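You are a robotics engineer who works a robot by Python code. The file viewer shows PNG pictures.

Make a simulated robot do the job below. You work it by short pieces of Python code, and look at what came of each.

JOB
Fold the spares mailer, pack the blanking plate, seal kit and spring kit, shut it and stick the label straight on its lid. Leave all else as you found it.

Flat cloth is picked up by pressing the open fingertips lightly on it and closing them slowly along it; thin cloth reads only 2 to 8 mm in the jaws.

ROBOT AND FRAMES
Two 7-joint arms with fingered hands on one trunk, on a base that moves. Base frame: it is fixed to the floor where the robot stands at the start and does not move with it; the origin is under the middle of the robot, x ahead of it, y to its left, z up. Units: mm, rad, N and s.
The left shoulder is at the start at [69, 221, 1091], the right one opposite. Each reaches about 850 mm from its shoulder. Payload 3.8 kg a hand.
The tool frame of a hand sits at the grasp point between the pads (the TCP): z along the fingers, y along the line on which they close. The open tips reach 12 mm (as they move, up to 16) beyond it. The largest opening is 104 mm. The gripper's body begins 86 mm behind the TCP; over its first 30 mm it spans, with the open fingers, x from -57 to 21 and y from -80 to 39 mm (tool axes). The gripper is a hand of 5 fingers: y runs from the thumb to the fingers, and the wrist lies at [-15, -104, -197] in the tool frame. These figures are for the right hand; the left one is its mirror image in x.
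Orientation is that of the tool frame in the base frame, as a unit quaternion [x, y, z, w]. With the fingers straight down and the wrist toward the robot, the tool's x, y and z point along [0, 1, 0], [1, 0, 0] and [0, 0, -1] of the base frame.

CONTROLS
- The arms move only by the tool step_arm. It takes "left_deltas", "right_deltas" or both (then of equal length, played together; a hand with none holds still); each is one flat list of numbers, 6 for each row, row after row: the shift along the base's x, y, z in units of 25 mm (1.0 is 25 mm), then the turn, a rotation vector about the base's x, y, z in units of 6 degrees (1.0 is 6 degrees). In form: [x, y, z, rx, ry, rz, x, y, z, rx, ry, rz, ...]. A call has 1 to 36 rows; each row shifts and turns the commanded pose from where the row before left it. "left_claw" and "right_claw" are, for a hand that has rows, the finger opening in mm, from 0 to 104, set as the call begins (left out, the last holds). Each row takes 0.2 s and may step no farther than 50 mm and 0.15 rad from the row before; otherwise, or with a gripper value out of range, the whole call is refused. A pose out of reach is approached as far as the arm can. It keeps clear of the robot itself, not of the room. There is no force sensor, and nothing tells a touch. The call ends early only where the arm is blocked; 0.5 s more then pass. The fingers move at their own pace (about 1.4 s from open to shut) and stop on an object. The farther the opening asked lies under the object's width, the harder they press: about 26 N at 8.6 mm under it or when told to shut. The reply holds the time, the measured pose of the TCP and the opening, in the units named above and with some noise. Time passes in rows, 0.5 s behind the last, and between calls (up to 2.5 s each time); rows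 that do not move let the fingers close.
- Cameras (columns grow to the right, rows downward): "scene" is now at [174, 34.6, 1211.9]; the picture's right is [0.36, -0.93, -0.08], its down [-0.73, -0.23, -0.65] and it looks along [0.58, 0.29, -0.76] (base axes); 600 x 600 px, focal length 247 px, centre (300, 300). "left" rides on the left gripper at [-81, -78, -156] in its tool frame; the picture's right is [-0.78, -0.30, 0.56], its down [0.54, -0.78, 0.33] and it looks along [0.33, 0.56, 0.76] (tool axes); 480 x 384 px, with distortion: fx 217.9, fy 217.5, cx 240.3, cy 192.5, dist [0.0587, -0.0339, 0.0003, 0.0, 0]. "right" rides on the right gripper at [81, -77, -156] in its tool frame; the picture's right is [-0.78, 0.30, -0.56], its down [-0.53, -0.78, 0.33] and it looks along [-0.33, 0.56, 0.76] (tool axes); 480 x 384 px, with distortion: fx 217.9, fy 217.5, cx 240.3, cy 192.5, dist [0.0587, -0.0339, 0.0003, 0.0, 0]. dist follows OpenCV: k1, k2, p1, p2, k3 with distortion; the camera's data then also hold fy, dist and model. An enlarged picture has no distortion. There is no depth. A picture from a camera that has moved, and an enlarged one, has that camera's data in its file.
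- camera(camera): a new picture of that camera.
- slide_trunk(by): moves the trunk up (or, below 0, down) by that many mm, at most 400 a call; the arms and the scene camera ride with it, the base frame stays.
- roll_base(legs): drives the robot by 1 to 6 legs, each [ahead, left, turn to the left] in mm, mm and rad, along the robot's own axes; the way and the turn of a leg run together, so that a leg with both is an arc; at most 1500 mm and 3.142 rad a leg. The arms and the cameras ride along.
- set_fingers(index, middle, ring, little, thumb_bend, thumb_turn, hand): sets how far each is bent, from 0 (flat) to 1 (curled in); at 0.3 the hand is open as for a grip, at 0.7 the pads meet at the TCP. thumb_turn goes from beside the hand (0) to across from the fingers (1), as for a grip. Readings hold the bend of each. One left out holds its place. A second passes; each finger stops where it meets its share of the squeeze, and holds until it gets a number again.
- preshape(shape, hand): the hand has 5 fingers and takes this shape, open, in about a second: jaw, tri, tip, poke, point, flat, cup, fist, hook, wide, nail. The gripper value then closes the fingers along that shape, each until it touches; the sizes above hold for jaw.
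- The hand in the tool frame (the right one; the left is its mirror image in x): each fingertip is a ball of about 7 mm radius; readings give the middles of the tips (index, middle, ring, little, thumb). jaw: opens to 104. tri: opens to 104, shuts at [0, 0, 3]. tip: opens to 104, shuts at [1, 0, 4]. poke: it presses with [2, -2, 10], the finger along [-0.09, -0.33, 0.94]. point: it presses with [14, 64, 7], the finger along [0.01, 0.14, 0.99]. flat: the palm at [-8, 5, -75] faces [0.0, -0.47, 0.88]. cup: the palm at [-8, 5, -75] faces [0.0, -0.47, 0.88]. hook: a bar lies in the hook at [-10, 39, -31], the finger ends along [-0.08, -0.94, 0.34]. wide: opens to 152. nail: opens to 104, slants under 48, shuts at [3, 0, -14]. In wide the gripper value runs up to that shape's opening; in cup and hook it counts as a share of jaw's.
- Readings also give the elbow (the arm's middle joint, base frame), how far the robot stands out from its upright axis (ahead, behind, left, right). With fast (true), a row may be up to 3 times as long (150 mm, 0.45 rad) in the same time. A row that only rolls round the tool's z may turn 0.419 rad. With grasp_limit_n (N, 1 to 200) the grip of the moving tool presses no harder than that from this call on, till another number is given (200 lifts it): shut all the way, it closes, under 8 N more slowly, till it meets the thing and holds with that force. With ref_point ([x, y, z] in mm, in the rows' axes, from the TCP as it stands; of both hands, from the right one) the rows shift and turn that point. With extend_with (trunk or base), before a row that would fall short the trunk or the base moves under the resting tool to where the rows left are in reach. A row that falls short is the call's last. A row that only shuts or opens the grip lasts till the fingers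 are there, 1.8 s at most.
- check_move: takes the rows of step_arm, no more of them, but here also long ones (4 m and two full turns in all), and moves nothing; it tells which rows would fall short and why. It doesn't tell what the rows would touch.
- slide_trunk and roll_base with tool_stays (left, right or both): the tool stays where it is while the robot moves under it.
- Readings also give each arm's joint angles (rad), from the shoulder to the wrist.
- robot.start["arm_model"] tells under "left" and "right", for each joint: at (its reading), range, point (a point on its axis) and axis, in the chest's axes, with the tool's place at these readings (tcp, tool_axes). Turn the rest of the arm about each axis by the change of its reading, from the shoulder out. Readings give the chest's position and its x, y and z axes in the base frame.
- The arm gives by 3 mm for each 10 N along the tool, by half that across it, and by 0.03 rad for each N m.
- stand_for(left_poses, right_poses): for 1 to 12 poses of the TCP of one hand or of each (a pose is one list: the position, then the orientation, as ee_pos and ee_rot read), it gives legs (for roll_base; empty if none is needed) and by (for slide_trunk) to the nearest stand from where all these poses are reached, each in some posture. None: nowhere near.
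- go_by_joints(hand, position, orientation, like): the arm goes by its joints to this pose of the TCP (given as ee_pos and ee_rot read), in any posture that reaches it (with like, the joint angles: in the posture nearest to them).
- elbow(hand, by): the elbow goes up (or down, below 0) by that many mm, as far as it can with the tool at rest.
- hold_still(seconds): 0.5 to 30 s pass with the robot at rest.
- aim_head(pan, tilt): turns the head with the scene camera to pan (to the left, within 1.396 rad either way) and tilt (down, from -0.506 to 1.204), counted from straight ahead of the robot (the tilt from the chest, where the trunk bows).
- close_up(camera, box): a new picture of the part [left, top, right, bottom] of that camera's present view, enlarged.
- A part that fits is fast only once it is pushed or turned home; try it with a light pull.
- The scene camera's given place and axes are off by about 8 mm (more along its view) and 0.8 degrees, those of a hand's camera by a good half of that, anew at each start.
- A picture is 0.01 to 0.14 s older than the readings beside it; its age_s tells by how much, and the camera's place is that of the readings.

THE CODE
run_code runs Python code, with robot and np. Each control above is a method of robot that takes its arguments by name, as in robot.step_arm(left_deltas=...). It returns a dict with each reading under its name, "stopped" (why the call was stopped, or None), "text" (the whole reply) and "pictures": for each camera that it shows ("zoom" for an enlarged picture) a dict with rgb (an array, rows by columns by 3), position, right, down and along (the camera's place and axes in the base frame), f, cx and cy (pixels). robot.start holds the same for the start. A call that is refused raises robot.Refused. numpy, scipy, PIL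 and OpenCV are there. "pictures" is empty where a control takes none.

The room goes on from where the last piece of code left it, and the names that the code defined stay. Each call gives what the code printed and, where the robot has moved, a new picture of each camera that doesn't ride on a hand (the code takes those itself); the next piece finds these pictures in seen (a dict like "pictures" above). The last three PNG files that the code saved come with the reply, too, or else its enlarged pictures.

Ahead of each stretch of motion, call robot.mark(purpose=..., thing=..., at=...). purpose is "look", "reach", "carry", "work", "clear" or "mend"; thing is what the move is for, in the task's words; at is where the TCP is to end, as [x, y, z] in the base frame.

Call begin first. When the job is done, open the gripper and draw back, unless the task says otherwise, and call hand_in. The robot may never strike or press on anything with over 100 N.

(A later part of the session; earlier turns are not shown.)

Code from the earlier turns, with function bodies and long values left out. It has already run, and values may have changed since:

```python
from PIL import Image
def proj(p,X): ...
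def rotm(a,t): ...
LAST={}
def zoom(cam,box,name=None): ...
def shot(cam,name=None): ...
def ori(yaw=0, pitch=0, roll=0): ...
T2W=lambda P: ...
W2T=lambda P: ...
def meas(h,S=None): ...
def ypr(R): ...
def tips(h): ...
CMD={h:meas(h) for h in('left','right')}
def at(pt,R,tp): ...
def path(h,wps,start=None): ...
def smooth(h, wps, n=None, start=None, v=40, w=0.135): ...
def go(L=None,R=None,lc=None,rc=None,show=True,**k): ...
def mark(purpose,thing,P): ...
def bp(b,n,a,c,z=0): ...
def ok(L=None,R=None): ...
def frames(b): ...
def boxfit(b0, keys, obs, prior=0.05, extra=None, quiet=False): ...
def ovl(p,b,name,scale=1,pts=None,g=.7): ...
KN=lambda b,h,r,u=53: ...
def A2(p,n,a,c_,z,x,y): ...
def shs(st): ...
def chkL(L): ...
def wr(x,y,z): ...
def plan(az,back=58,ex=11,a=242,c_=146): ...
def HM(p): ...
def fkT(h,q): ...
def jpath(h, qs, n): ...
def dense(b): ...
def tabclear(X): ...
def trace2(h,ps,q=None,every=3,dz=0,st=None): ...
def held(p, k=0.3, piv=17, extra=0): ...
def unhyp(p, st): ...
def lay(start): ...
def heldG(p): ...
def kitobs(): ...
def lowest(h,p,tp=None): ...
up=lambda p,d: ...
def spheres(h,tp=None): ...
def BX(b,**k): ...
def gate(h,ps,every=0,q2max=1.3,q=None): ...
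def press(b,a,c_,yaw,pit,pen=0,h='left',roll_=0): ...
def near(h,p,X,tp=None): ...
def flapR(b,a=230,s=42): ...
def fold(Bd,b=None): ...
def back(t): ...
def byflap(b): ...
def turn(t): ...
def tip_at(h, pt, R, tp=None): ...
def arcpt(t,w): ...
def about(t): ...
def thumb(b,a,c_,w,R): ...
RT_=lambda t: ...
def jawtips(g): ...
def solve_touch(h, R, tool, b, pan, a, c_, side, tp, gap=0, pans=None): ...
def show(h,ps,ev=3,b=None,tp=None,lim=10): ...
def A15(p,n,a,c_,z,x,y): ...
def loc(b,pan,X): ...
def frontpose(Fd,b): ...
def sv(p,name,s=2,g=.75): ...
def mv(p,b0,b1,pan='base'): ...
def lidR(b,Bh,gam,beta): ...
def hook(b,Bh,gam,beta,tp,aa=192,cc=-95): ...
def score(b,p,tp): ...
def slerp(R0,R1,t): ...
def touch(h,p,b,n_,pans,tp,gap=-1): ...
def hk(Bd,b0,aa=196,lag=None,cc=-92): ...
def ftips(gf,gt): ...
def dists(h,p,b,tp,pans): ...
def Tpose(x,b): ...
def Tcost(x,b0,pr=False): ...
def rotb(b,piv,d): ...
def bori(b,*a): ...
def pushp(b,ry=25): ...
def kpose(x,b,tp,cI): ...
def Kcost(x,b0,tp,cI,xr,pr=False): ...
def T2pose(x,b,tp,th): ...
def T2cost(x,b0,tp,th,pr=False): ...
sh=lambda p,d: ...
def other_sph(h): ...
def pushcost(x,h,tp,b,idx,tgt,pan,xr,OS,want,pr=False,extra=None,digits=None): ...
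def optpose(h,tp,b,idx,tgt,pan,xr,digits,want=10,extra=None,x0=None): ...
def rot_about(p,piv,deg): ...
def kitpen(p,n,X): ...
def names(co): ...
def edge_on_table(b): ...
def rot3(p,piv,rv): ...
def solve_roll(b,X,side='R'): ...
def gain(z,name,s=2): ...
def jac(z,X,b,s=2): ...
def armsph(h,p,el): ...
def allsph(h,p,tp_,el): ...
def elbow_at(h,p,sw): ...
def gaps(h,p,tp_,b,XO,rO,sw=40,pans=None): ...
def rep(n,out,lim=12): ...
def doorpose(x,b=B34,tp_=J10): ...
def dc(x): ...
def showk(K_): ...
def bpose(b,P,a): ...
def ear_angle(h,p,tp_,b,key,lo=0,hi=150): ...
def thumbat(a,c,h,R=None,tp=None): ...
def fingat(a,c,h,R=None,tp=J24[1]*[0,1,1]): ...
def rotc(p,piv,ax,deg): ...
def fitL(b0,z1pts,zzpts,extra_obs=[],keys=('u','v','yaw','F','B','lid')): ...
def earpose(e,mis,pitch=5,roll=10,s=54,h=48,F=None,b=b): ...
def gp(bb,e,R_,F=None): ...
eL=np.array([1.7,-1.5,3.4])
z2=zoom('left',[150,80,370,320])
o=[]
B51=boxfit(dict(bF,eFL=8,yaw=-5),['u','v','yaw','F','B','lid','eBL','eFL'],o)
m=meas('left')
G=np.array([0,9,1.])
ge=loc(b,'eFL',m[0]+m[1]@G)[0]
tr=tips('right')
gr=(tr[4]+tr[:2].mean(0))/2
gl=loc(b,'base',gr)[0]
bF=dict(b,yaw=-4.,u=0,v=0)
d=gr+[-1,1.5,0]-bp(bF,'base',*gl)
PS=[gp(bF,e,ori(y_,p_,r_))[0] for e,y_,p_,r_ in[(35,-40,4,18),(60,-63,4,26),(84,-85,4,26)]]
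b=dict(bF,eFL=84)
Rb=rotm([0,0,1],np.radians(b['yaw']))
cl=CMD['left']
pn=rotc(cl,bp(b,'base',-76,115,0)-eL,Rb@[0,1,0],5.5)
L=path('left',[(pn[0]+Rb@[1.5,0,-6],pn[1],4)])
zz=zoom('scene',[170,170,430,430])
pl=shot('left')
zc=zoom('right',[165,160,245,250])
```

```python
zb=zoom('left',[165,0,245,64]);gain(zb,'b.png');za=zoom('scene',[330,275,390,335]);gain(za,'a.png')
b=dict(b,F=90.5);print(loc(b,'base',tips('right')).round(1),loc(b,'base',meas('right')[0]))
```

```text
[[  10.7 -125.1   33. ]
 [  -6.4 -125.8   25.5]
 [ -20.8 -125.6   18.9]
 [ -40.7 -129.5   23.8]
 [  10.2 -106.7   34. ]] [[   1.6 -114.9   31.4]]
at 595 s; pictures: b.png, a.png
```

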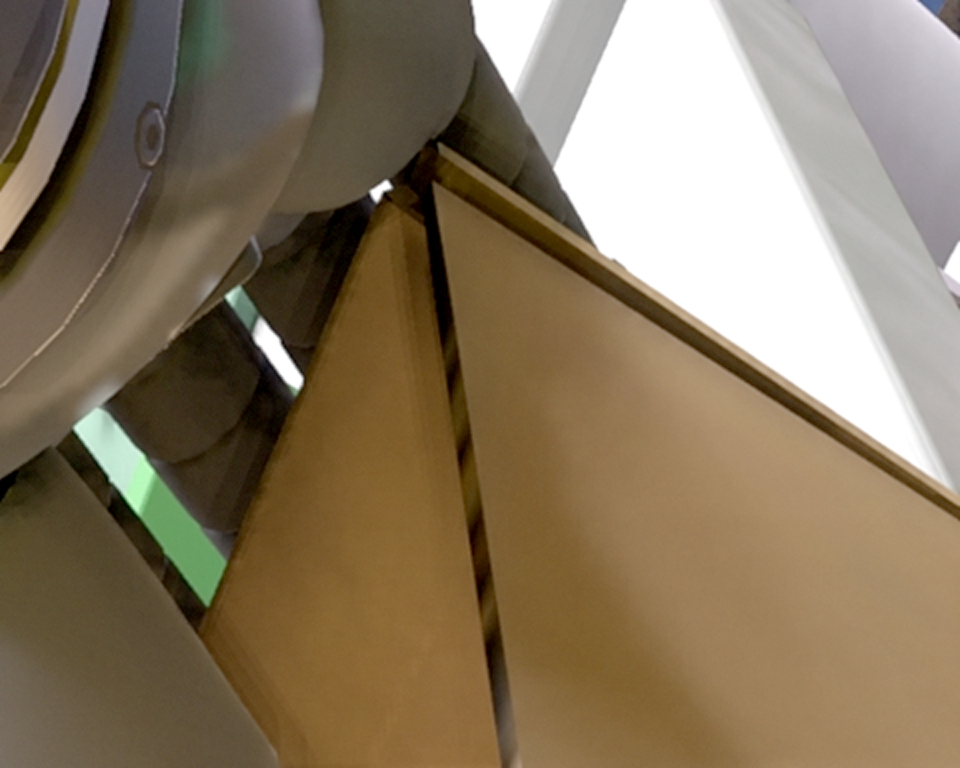

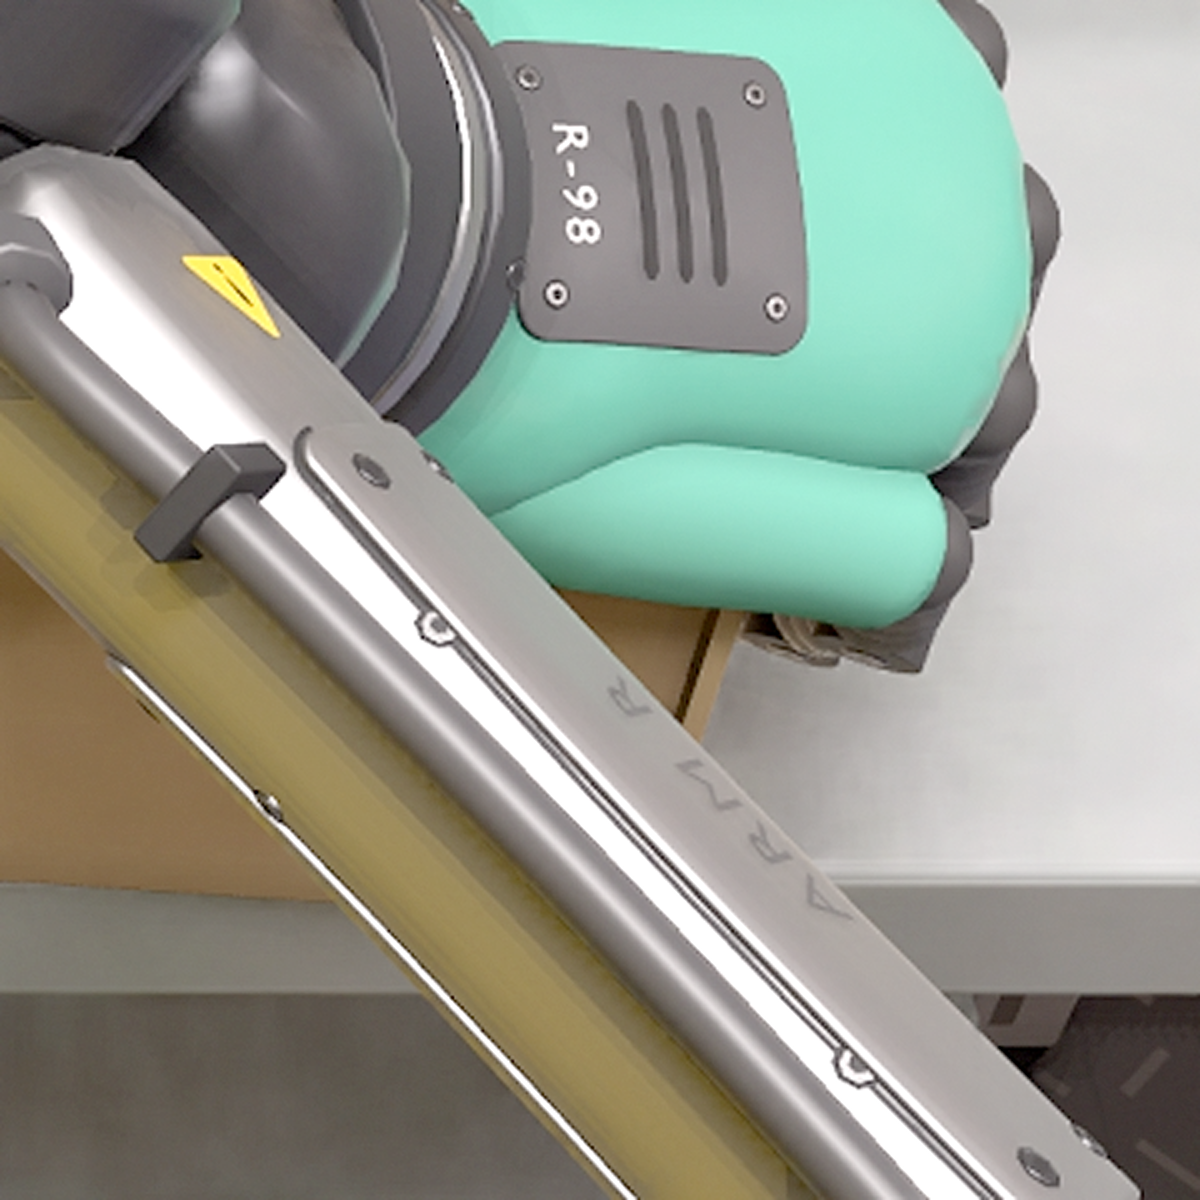

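```python
eR=np.array([2.5,-0.5,-4.8]);m=meas('right');tr=np.array(LAST['right_fingertips']);tp=tips('right');fp=tp[:2].mean(0)
RN=bori(b,-86,13,19);pn=at(fp,RN,tr[:2].mean(0));print(loc(b,'base',tr@RN.T+pn[0]).round(1))
for dz in (0,6,12):
    n,out=gaps('right',(pn[0]-[0,0,dz],RN),tr,b,None,None,sw=40,pans=['F','B','lid','dR','sR','oR']);print(rep(n,out,12))
n,out=gaps('right',m,tr,b,None,None,sw=40,pans=['F','B','lid','dR','sR','oR']);print('now',rep(n,out,12))
R=path('right',[(pn[0]-eR+[0,0,-15],RN,5)]);gate('right',R);ok(None,R)
```

```text
[[  11.3 -125.    31.4]
 [  -7.  -125.9   27.1]
 [ -22.2 -126.    23.1]
 [ -41.  -128.3   31.8]
 [  11.3 -106.7   29.7]]
{'sR': ('palm', 7.8), 'oR': ('indextip', -3.0)}
{'F': ('palm', 6.3), 'sR': ('palm', 2.0), 'oR': ('indextip', -2.9), 'table': ('ringtip', 11.3)}
{'F': ('palm', 0.7), 'sR': ('palm', -3.5), 'oR': ('indextip', -2.8), 'table': ('ringtip', 5.3)}
now {'F': ('palm', 4.1), 'sR': ('palm', 2.0), 'oR': ('indextip', -2.9)}
right end q [  61.    0.  -71.  117.  -55. -185.  212.] bad []
check 5 rows: every row is in reach
right fingertips at the last pose, as now bent (base frame): [[679.0, -178.0, 867.0], [662.0, -183.0, 863.0], [647.0, -187.0, 859.0], [629.0, -193.0, 867.0], [674.0, -160.0, 866.0]]
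at 595 s; pictures: scene
```

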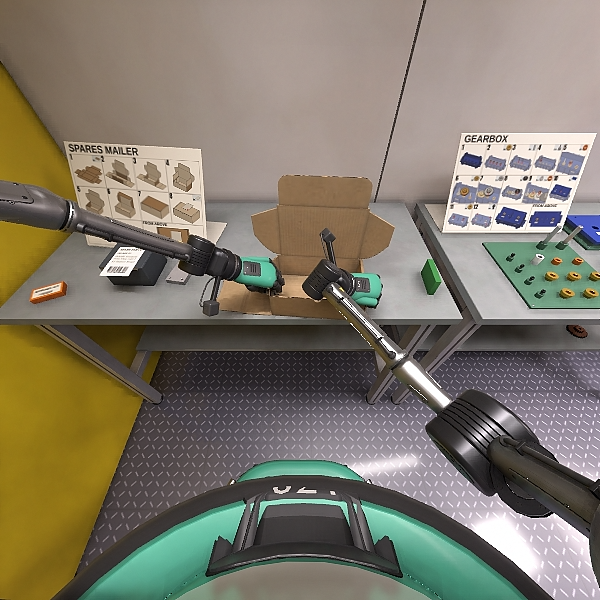

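```python
mark('work','top of the right side wall of the mailer (press down)',pn[0]-[0,0,10])
go(None,R)
print(np.array(LAST['right_fingertips']));print(loc(b,'base',tips('right')).round(1))
zb=zoom('left',[165,0,245,64]);gain(zb,'b.png');zc=zoom('right',[165,160,265,260]);gain(zc,'c.png');zz=zoom('scene',[170,170,430,430]);ovl(zz,b,'a.png',2)
```

```text
t 596.2 stopped None
  left [-49.7 122.1  35. ] [-85.1   3.9  20.7] err [ 2.1 -0.7  8.9] grip 8.5 elbow [-298.  366.  453.] q [ 184   46 -257  149   53   24   68]
  right [ -40.7 -125.1   30.7] [-90.4  14.6  20.8] err [2.3 1.3 9.5] grip 11.5 elbow [-390. -172.  184.] q [  62    0  -73  118  -58 -186  214]
[[  7.2  13.1   4.3]
 [-10.3  11.8   2.2]
 [-27.2   9.3   0.8]
 [-42.7  11.3 -11.8]
 [  9.2  -3.3  -1. ]]
[[  11.  -125.4   31.1]
 [  -6.1 -126.3   26.6]
 [ -22.4 -126.1   21.5]
 [ -41.3 -127.7   28. ]
 [   9.9 -108.1   32.4]]
at 596 s; pictures: scene, b.png, c.png, a.png
```

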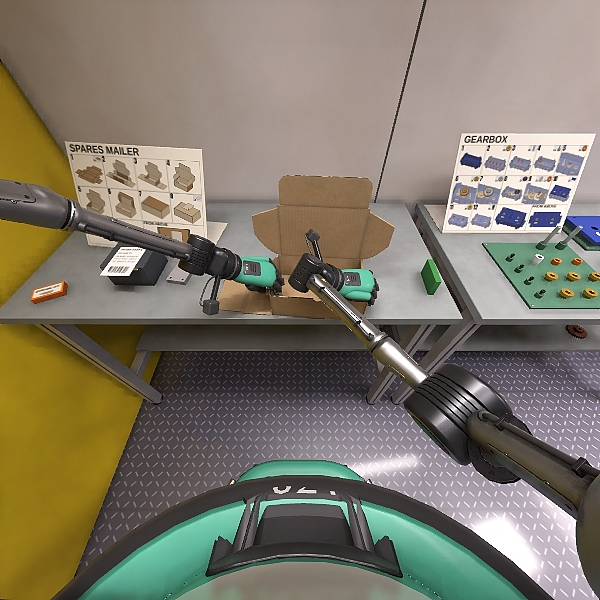

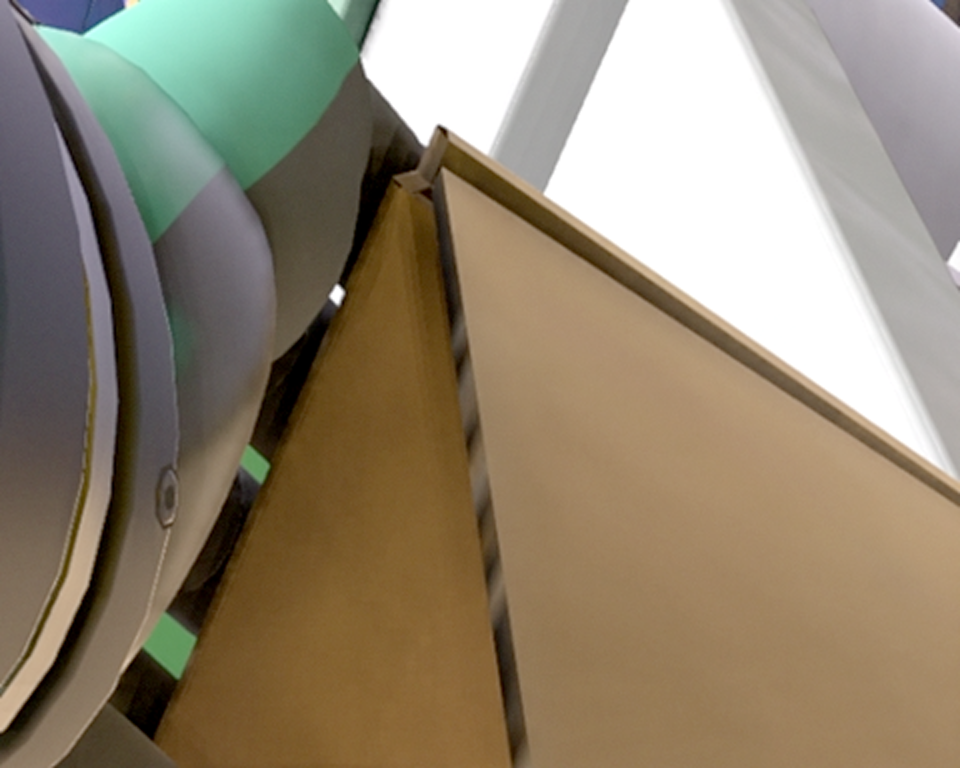

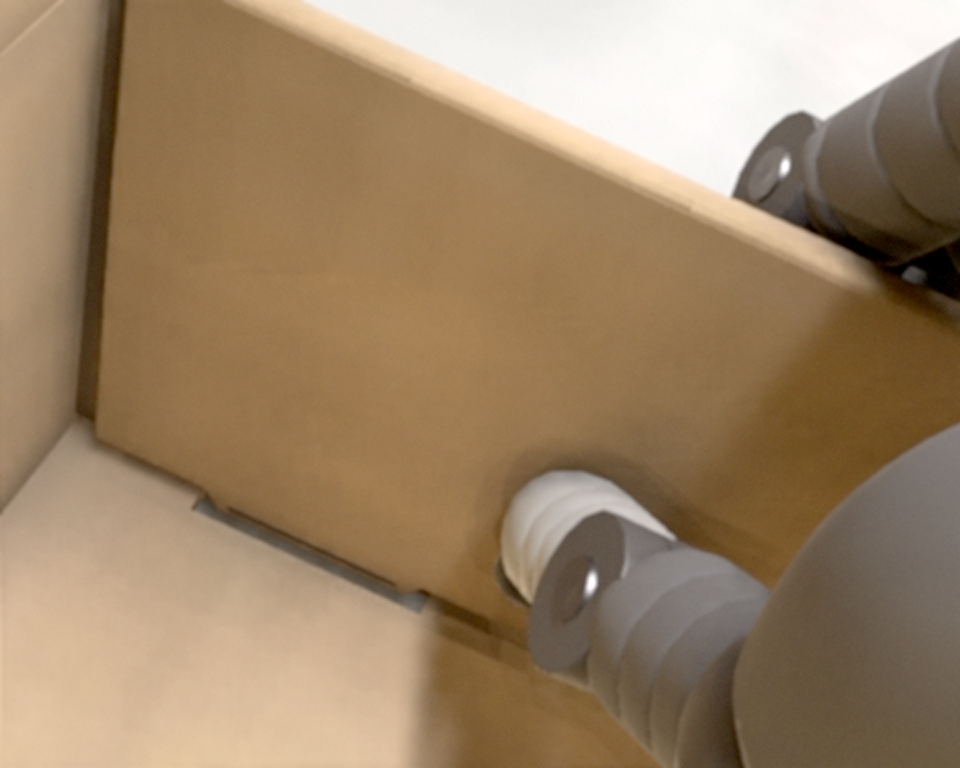

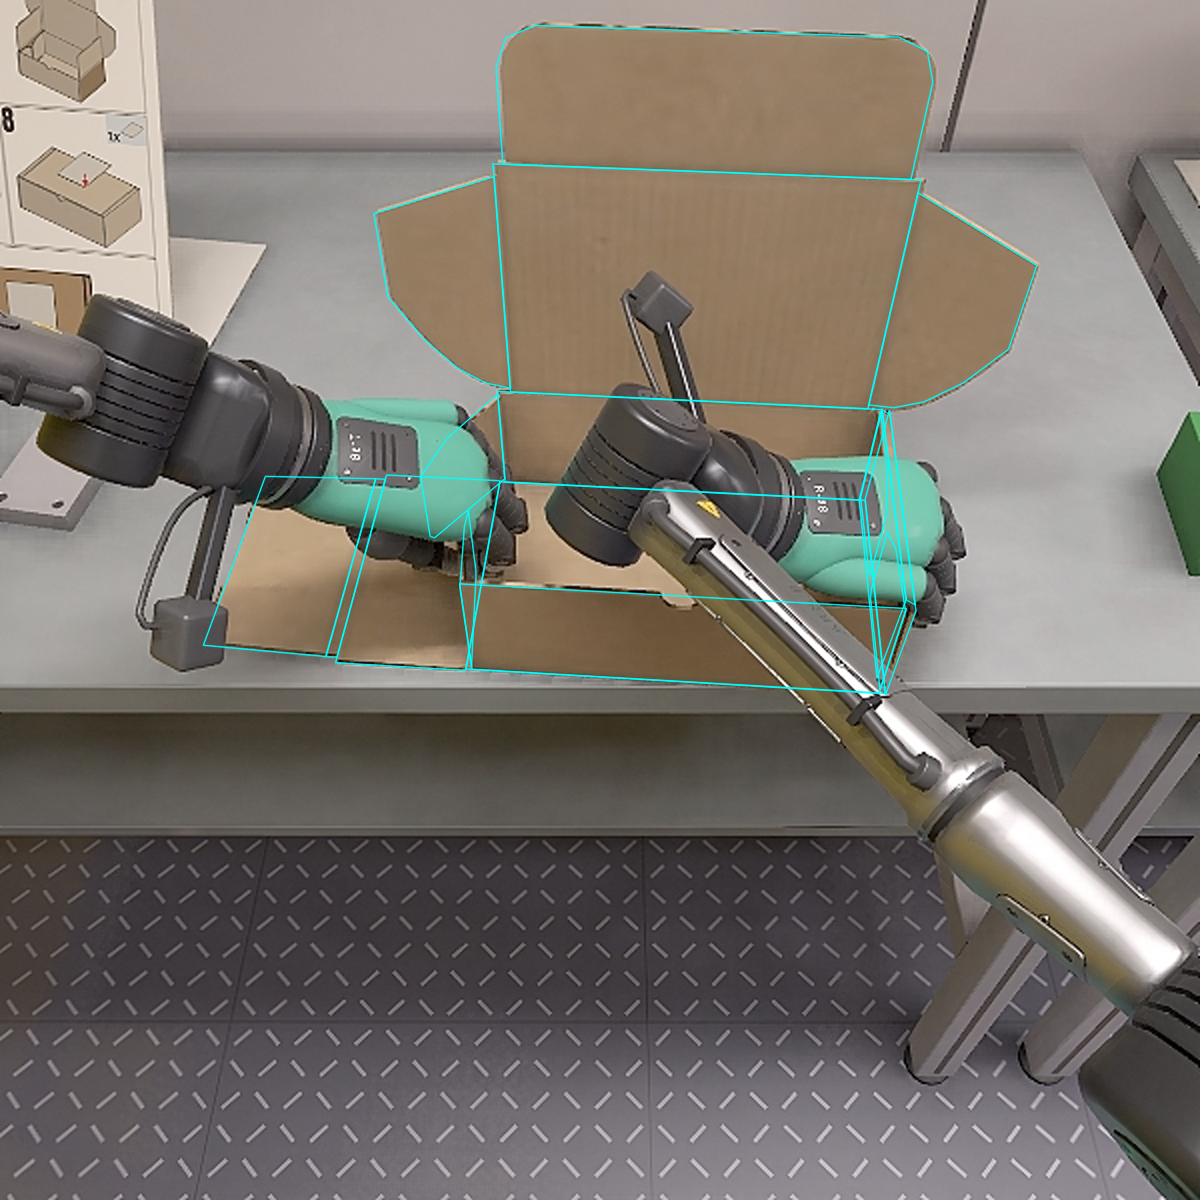

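```python
cr=CMD['right'];m=meas('right');tp=tips('right');piv=(tp[4]+tp[:2].mean(0))/2+(cr[0]-m[0])
pn=rotc(cr,piv,Rb@[0,-1,0],4)
R=path('right',[(pn[0]+[0,0,-3],pn[1],3)]);ok(None,R)
go(None,R)
print(np.array(LAST['right_fingertips']));print(loc(b,'base',tips('right')).round(1))
zb=zoom('left',[165,0,245,64]);gain(zb,'b.png');zc=zoom('right',[165,160,265,260]);gain(zc,'c.png');za=zoom('left',[180,80,240,140]);gain(za,'a.png')
```

```text
check 3 rows: every row is in reach
right fingertips at the last pose, as now bent (base frame): [[679.0, -180.0, 865.0], [664.0, -185.0, 860.0], [647.0, -188.0, 853.0], [629.0, -194.0, 860.0], [675.0, -163.0, 867.0]]
t 597.2 stopped None
  left [-49.8 122.3  35.1] [-85.1   4.   20.9] err [ 2.  -0.5  9. ] grip 8.2 elbow [-299.  365.  450.] q [ 183   46 -257  149   53   24   68]
  right [ -40.4 -125.4   30.2] [-90.9  14.4  23.8] err [ 2.6  1.1 12.3] grip 12.1 elbow [-391. -175.  180.] q [  60    1  -73  120  -60 -184  217]
[[  7.2  13.1   4.3]
 [-10.3  11.8   2.2]
 [-28.7   8.8   1.2]
 [-42.1  11.2 -12. ]
 [  9.2  -3.3  -1. ]]
[[  11.3 -125.6   31. ]
 [  -5.5 -126.5   25.7]
 [ -22.8 -126.2   18.6]
 [ -40.3 -127.8   25.7]
 [  10.1 -108.3   32.4]]
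at 597 s; pictures: scene, b.png, c.png, a.png
```

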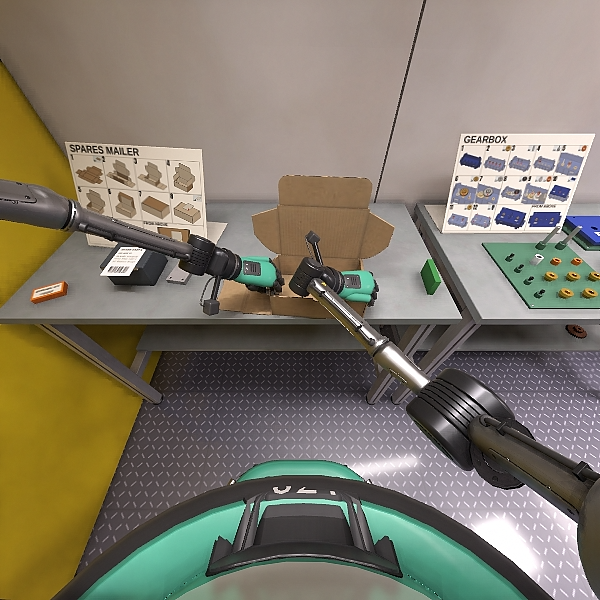

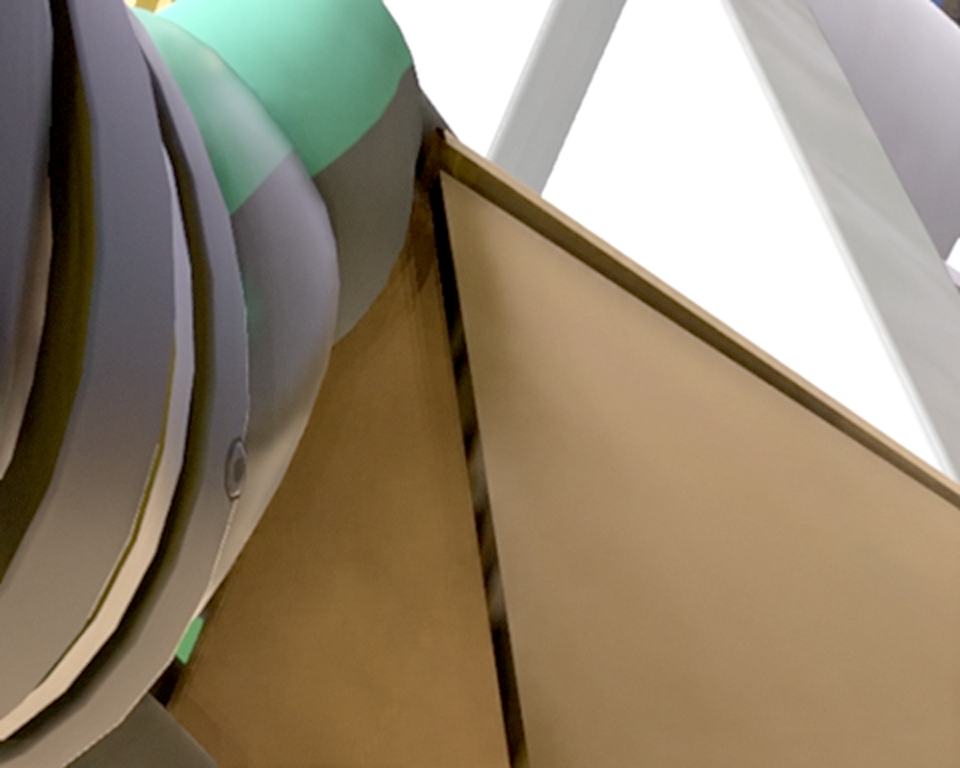

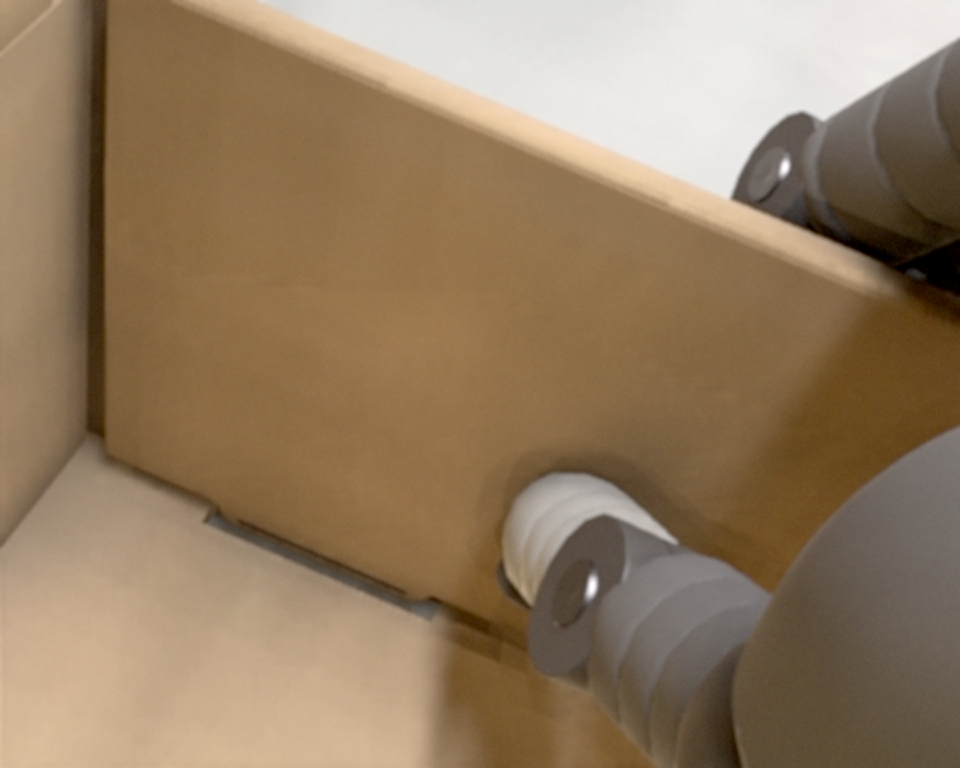

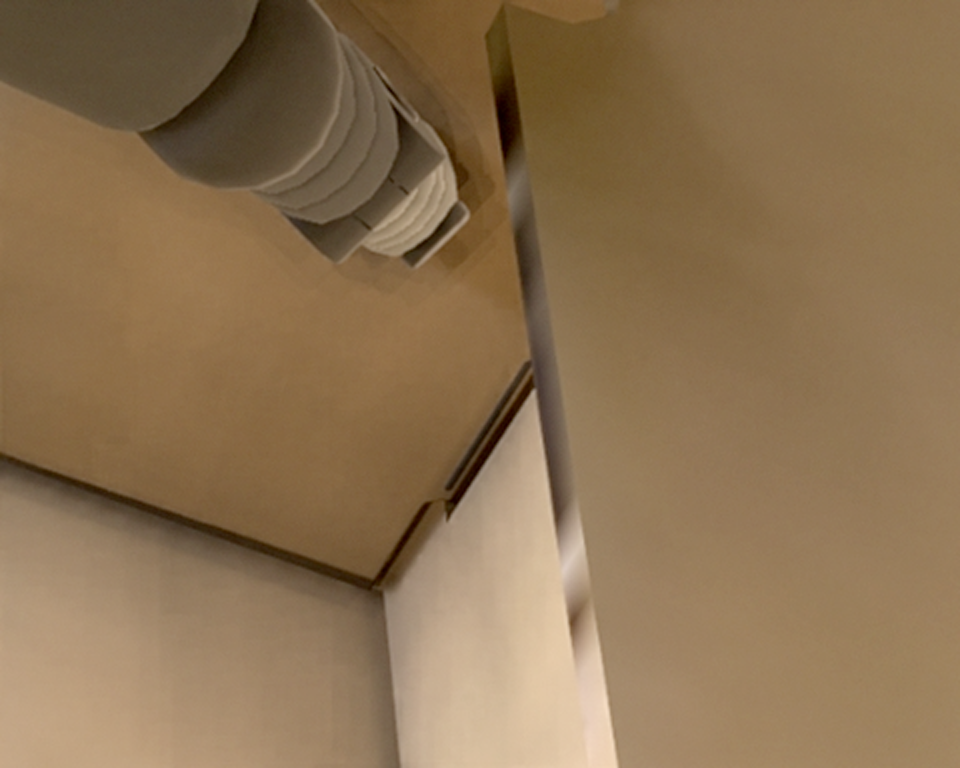

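```python
import inspect
zz=zoom('scene',[170,170,430,430]);sv(zz,'a.png',1.5)
z1=zoom('right',[165,160,265,260]);gain(z1,'b.png',1.5)
z2=zoom('left',[120,0,320,160]);gain(z2,'c.png',2)
print(LAST['text'] if 'text' in LAST else LAST)
print(zz['rgb'].shape,z1['rgb'].shape,z2['rgb'].shape)
```

```text
{'stopped': None, 't': 597.2, 'left_ee_pos': [578.4, 63.2, 884.6], 'left_ee_rot': [0.96, 0.209, 0.184, -0.004], 'left_grip_width': 8.2, 'left_shape': 'wide', 'left_bend': [0.66, 0.65, 0.67, 0.67, 0.7, 1.0], 'left_fingertips': [[-6.2, 14.3, 2.2], [11.5, 14.6, 4.3], [27.5, 12.0, -0.4], [42.1, 13.8, -11.7], [0.7, 2.0, -0.7]], 'left_joint angles': [1.834, 0.459, -2.567, 1.489, 0.527, 0.236, 0.684], 'left_elbow': [264.0, 212.2, 1300.0], 'right_ee_pos': [667.6, -168.0, 879.7], 'right_ee_rot': [0.955, 0.178, 0.221, 0.089], 'right_grip_width': 12.1, 'right_shape': 'jaw', 'right_bend': [0.65, 0.68, 0.68, 0.69, 0.67, 0.97], 'right_fingertips': [[7.2, 13.1, 4.3], [-10.3, 11.8, 2.2], [-28.7, 8.8, 1.2], [-42.1, 11.2, -12.0], [9.2, -3.3, -1.0]], 'right_joint angles': [0.6, 0.012, -0.733, 1.201, -0.597, -1.84, 2.173], 'right_elbow': [351.6, -328.5, 1029.9], 'trunk travel left (down, up)': [-338.0, 119.0], 'robot x, y, heading': [97.7, -199.0, 0.328], 'stands out': [584.0, 369.0, 415.0, 290.0], 'chest position': [76.1, -203.8, 1266.0], 'chest axes': [[0.9461, 0.3221, -0.0347], [-0.3223, 0.9466, -0.0009], [0.0326, 0.012, 0.9994]], 'head pan, tilt': [-0.002, 0.852], 'arm_model': {'left': {'at': [-0.09948, 0.90356, 1.13307, 2.17259, 1.30149, -1.8319, -0.01798], 'range': [[-1.15192, 2.96706], [-0.40143, 2.56563], [-2.56563, 2.56563], [0.03491, 2.51327], [-2.86234, 2.86234], [-2.00713, 2.00713], [-3.00197, 3.00197]], 'point': [[39.7, 151.9, 0.2], [39.7, 220.9, 0.2], [34.3, 289.8, -53.7], [36.3,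 466.9, -159.9], [89.3, 497.3, -69.5], [187.6, 501.1, 130.7], [229.0, 501.1, 94.5]], 'axis': [[0.0, -1.0, -0.0001], [0.9951, 0.0, -0.0991], [0.0613, -0.7856, 0.6157], [0.8683, -0.2622, -0.4211], [-0.4405, -0.0172, -0.8976], [0.0111, -0.9998, 0.0137], [-0.7535, 0.0006, 0.6574]], 'slides': [False, False, False, False, False, False, False], 'tcp': [330.4, 486.0, -40.8], 'tool_axes': [[0.0007, 1.0, -0.0002], [0.9785, -0.0006, 0.2062], [0.2062, -0.0003, -0.9785]]}, 'right': {'at': [1.78146, 0.15167, -1.20079, 1.85319, -2.15147, 1.94116, -1.67377], 'range': [[-1.15192, 2.96706], [-0.40143, 2.56563], [-2.56563, 2.56563], [0.03491, 2.51327], [-2.86234, 2.86234], [-2.00713, 2.00713], [-3.00197, 3.00197]], 'point': [[39.7, -152.2, 0.2], [39.7, -221.3, 0.2], [124.4, -234.5, 18.3], [323.8, -238.1, 71.9], [329.8, -137.5, 113.6], [283.0, 69.3, 182.8], [324.4, 69.3, 146.6]], 'axis': [[0.0, -1.0, -0.0001], [0.2093, 0.0001, -0.9778], [0.9666, -0.1512, 0.2069], [-0.2486, -0.3576, 0.9002], [-0.2098, 0.9272, 0.3104], [-0.6543, 0.1028, -0.7492], [0.7532, 0.0003, -0.6578]], 'slides': [False, False, False, False, False, False, False], 'tcp': [425.8, 84.3, 11.3], 'tool_axes': [[-0.0002, 1.0, 0.0002], [0.9786, 0.0001, 0.2057], [0.2057, 0.0003, -0.9786]]}}, "left joints allow a turn about the tool's z of": [0.0, -2.269], "right joints allow a turn about the tool's z of": [1.222, -5.585], 'stopped in row 9 (right hand)': 'the arm was blocked; the commanded pose is now the measured one', 'stopped in row 6 (left hand)': 'the arm was blocked; the commanded pose is now the measured one', 'left hand out of reach, approached as far as the arm can': "row 3 (row 3: the arm would meet the robot's body; short by 4.0 mm and 0.0 rad)", 'right hand out of reach, approached as far as the arm can': 'row 7 (row 7: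 joint 7 at its end (1 is at the shoulder); short by 3.0 mm and 0.052 rad)', 'cut short': 'leg 1', 'stopped in row 3 (right hand)': 'the arm was blocked; the commanded pose is now the measured one'}
(600, 600, 3) (384, 480, 3) (384, 480, 3)
at 597 s; pictures: a.png, b.png, c.png
```

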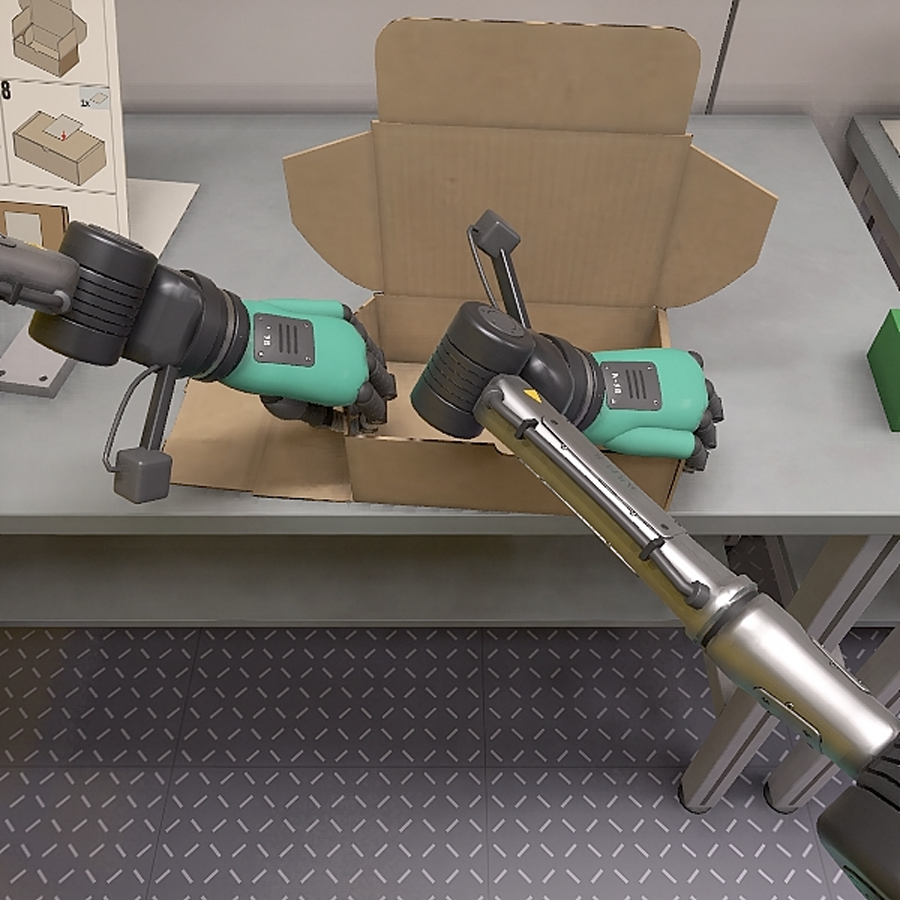

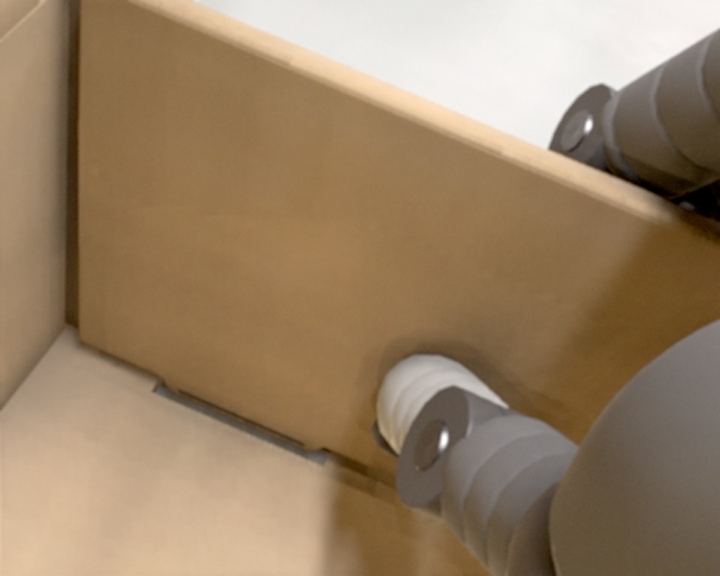

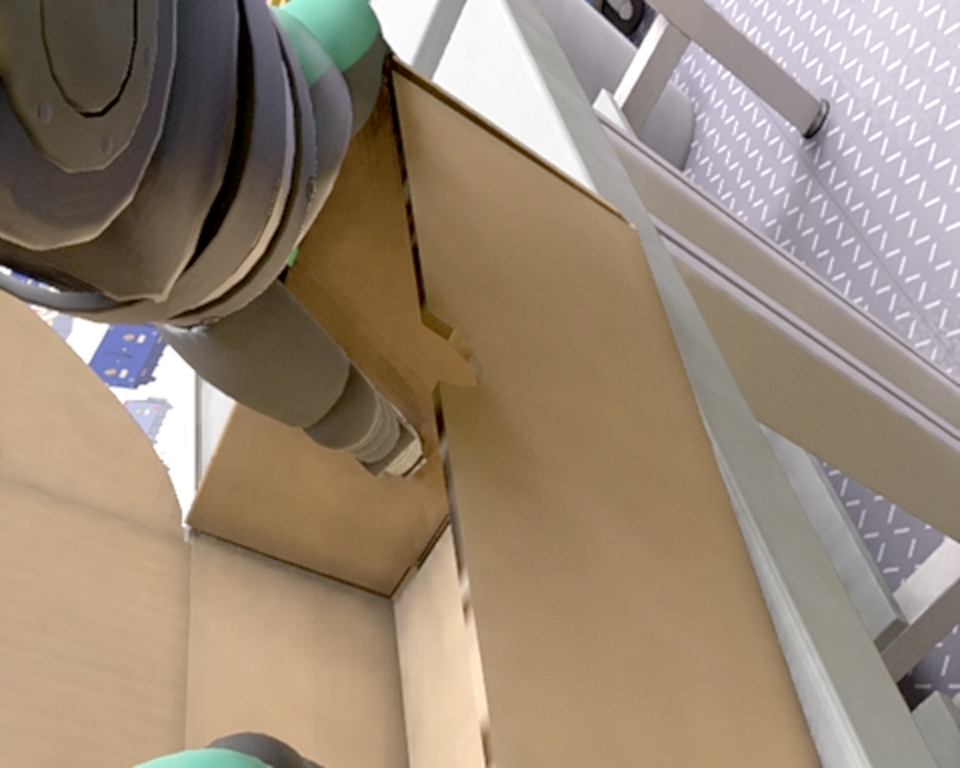

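```python
def avgz(cam,box,n=4):
    zs=[zoom(cam,box) for _ in range(n)];z=dict(zs[0]);z['rgb']=np.mean([q['rgb'].astype(float) for q in zs],0).astype(np.uint8);return z
z1=avgz('right',[170,205,230,253]);gain(z1,'a.png',2)
z2=avgz('left',[180,90,240,138]);gain(z2,'b.png',2)
z3=avgz('left',[165,0,245,64]);gain(z3,'c.png',2)
print(meas('right')[0],CMD['right'][0],ypr(meas('right')[1]),ypr(CMD['right'][1]))
```

```text
[ -40.4 -125.4   30.2] [ -43.  -126.4   17.9] [-90.9  14.4  23.8] [-90.9  13.2  23.1]
at 597 s; pictures: a.png, b.png, c.png
```

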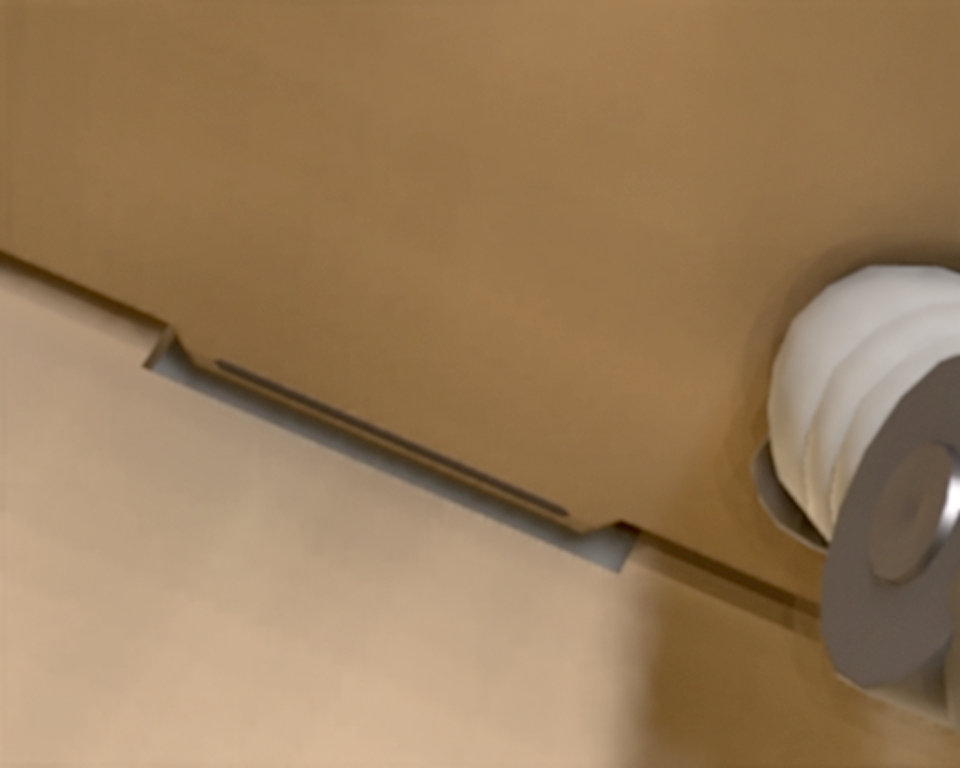

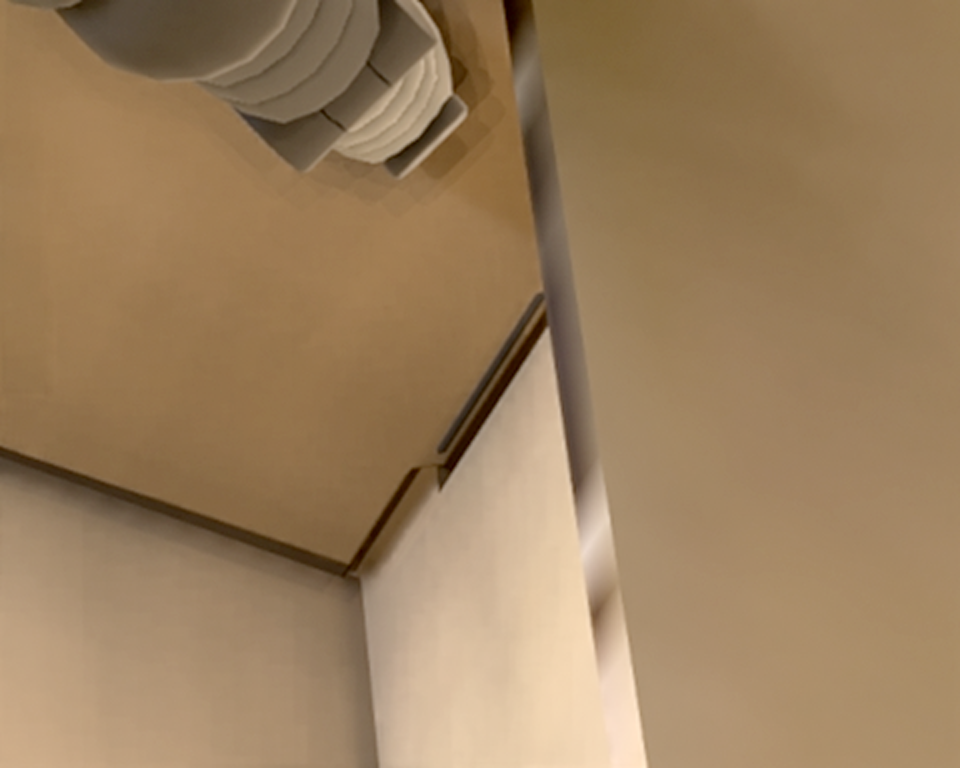

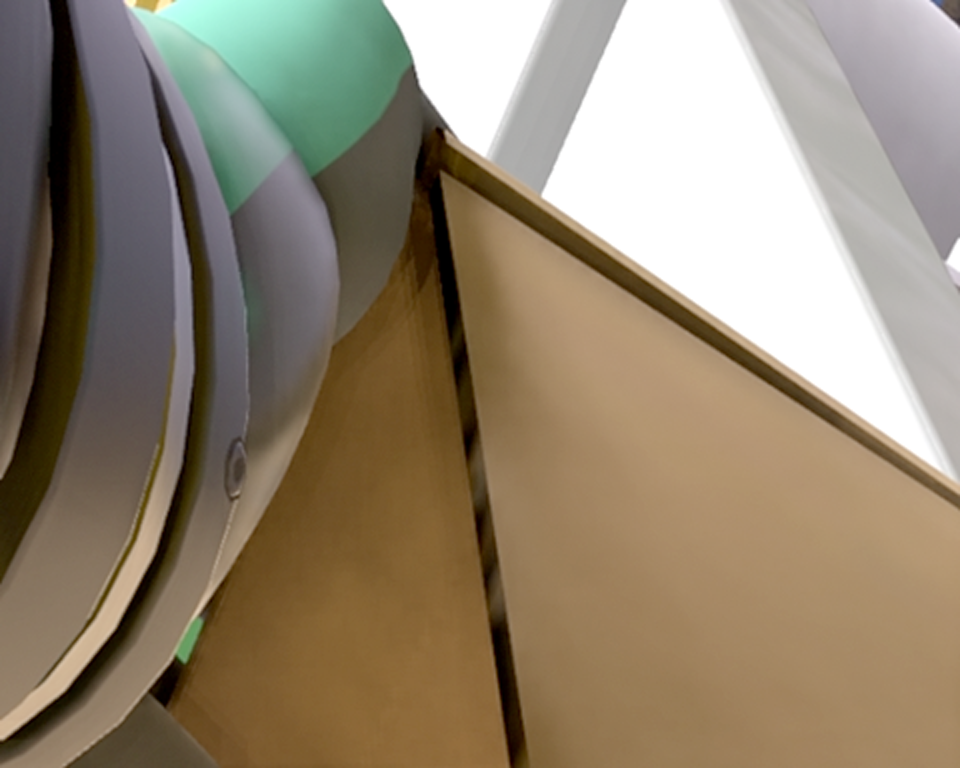

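```python
from scipy.ndimage import map_coordinates
fb=frames(b)['base'];Mi=np.linalg.inv(fb)
def tob(P): return (np.atleast_2d(P)@Mi[:3,:3].T+Mi[:3,3])
def rect(z,cpl=None,hpl=None,a=(15,80),r=(-8,12),s=15):
    # rectified picture on plane h=hpl (rows: c) or c=cpl (rows: h)
    A=np.arange(a[0],a[1],1/s);Q=np.arange(r[1],r[0],-1/s);AA,QQ=np.meshgrid(A,Q)
    P=np.stack([AA,QQ if hpl is not None else AA*0+cpl,AA*0+hpl if hpl is not None else QQ],-1).reshape(-1,3)@fb[:3,:3].T+fb[:3,3]
    uv=proj(z,T2W(P))-.5
    im=np.stack([map_coordinates(z['rgb'][...,k].astype(float),[uv[:,1],uv[:,0]],order=1) for k in range(3)],-1).reshape(len(Q),len(A),3)
    return np.clip((im/255)**.5*330-40,0,255).astype(np.uint8)
z1=avgz('right',[170,205,230,253],6);z2=avgz('left',[180,90,240,138],6)
for z in(z1,z2):
    c=tob(W2T(z['position']))[0];print(c.round(1),np.degrees(np.arctan2(c[2]-1.35,c[1]+111)))
i1=rect(z1,hpl=1.35,r=(-128,-100))[::-1];i2=rect(z2,hpl=1.35,r=(-140,-100))[::-1]
Image.fromarray(np.r_[i1,i2]).save('a.png');print(i1.shape,i2.shape)
```

```text
[  4.4   8.  181.5] 56.54810716709909
[-170.6  197.7  145.3] 24.994558002537204
(420, 975, 3) (600, 975, 3)
at 597 s; pictures: a.png
```

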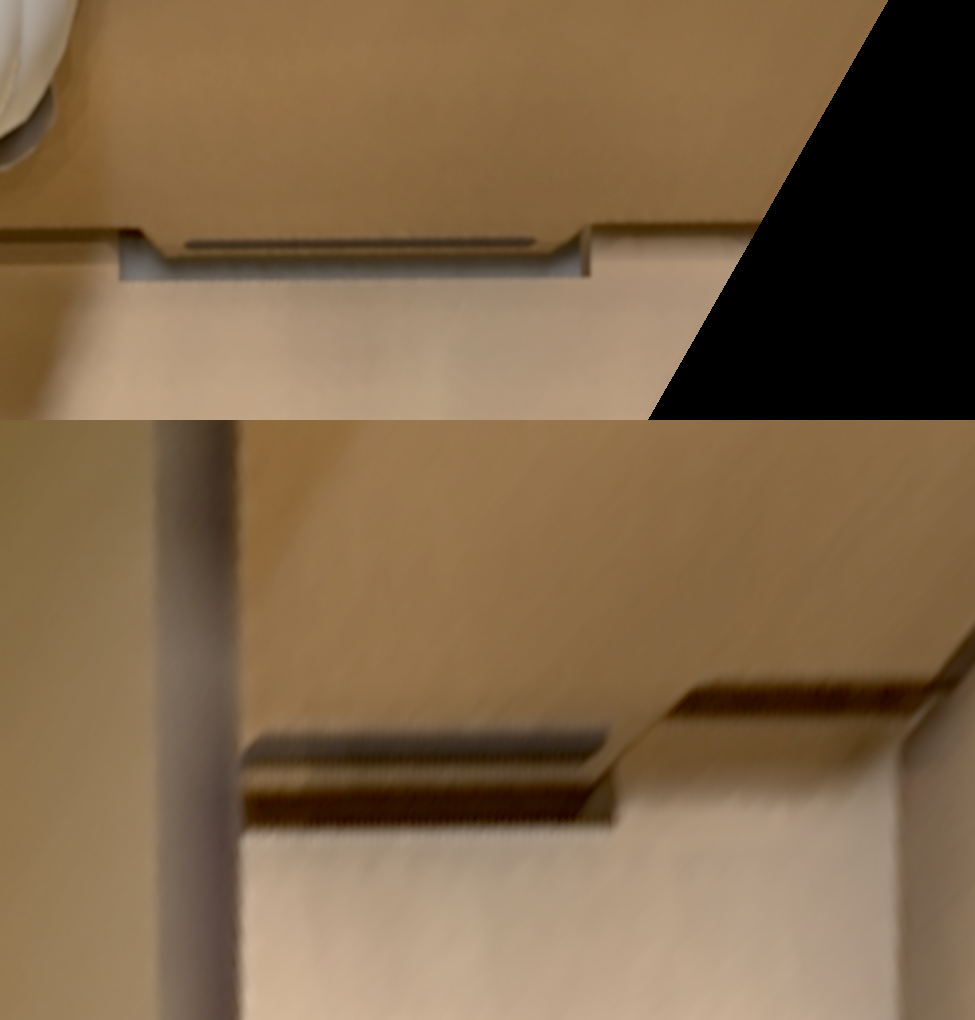

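```python
pm=meas('right');tpR=np.array(LAST['right_fingertips'])
n_,X_,r_=spheres('right',tpR)
print(tob(tips('right')).round(1))
def ridge(p,hin=79.5,hout=76.3):
    X=tob(X_@p[1].T+p[0]);out=[]
    for (c,h,amax) in((-111,hin,73),(-120,hout,76)):
        d=np.sqrt(np.maximum(np.abs(X[:,0])-amax,0)**2+(X[:,1]-c)**2+(X[:,2]-h)**2)-r_
        d=np.where(X[:,2]>h-2,d,99);k=d.argmin();out.append((n_[k],round(d[k],1),X[k].round(),r_[k]))
    d=np.sqrt((X[:,0]+76)**2+np.maximum(np.abs(X[:,1])-115,0)**2+np.maximum(X[:,2]-75,0)**2)-r_;k=d.argmin();out.append((n_[k],round(d[k],1)))
    return out
piv=(fb@np.r_[5,-120.4,28,1])[:3];aax=fb[:3,0];cax=fb[:3,1]
for dp in(0,5,10,15,20):
    for dr in(0,3):
        p=rotc(rotc(pm,piv,aax,-dp),piv,cax,-dr);print(dp,dr,ypr(p[1]).round(),ridge(p))
```

```text
[[  11.3 -125.6   31. ]
 [  -5.5 -126.5   25.7]
 [ -22.8 -126.2   18.6]
 [ -40.3 -127.8   25.7]
 [  10.1 -108.3   32.4]]
0 0 [-91.  14.  24.] [('palm', np.float64(2.5), array([ -76., -117.,   93.]), np.float64(13.0)), ('little', np.float64(4.0), array([ -70., -131.,   85.]), np.float64(10.209090909090909)), ('palm', np.float64(5.4))]
0 3 [-92.  15.  27.] [('palm', np.float64(0.2), array([ -80., -117.,   89.]), np.float64(13.0)), ('palm', np.float64(0.4), array([ -80., -117.,   89.]), np.float64(13.0)), ('palm', np.float64(1.6))]
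5 0 [-91.  19.  23.] [('palm', np.float64(0.7), array([ -76., -112.,   93.]), np.float64(13.0)), ('little', np.float64(1.2), array([ -70., -126.,   86.]), np.float64(10.209090909090909)), ('palm', np.float64(4.7))]
5 3 [-92.  20.  27.] [('palm', np.float64(-1.9), array([ -80., -112.,   88.]), np.float64(13.0)), ('little', np.float64(-1.9), array([ -73., -126.,   82.]), np.float64(10.209090909090909)), ('palm', np.float64(0.9))]
10 0 [-91.  24.  23.] [('palm', np.float64(0.6), array([ -76., -106.,   92.]), np.float64(13.0)), ('little', np.float64(-2.1), array([ -67., -126.,   81.]), np.float64(9.918181818181818)), ('palm', np.float64(2.7))]
10 3 [-92.  25.  26.] [('palm', np.float64(-1.6), array([ -80., -106.,   87.]), np.float64(13.0)), ('little', np.float64(-4.2), array([ -73., -121.,   82.]), np.float64(10.209090909090909)), ('palm', np.float64(-0.7))]
15 0 [-91.  29.  23.] [('little', np.float64(-2.0), array([ -70., -116.,   86.]), np.float64(10.209090909090909)), ('little', np.float64(-4.4), array([ -67., -121.,   82.]), np.float64(9.918181818181818)), ('palm', np.float64(-5.8))]
15 3 [-92.  30.  26.] [('little', np.float64(-4.7), array([ -73., -116.,   82.]), np.float64(10.209090909090909)), ('little', np.float64(-8.0), array([ -69., -121.,   78.]), np.float64(9.918181818181818)), ('palm', np.float64(-8.8))]
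20 0 [-90.  34.  22.] [('little', np.float64(-4.2), array([ -70., -111.,   85.]), np.float64(10.209090909090909)), ('little', np.float64(-8.1), array([ -63., -121.,   77.]), np.float64(9.627272727272727)), ('wrist', np.float64(-15.4))]
20 3 [-92.  34.  26.] [('little', np.float64(-8.2), array([ -73., -111.,   81.]), np.float64(10.209090909090909)), ('little', np.float64(-6.0), array([ -69., -116.,   78.]), np.float64(9.918181818181818)), ('wrist', np.float64(-19.5))]
at 597 s; pictures: none, as the robot has not moved
```

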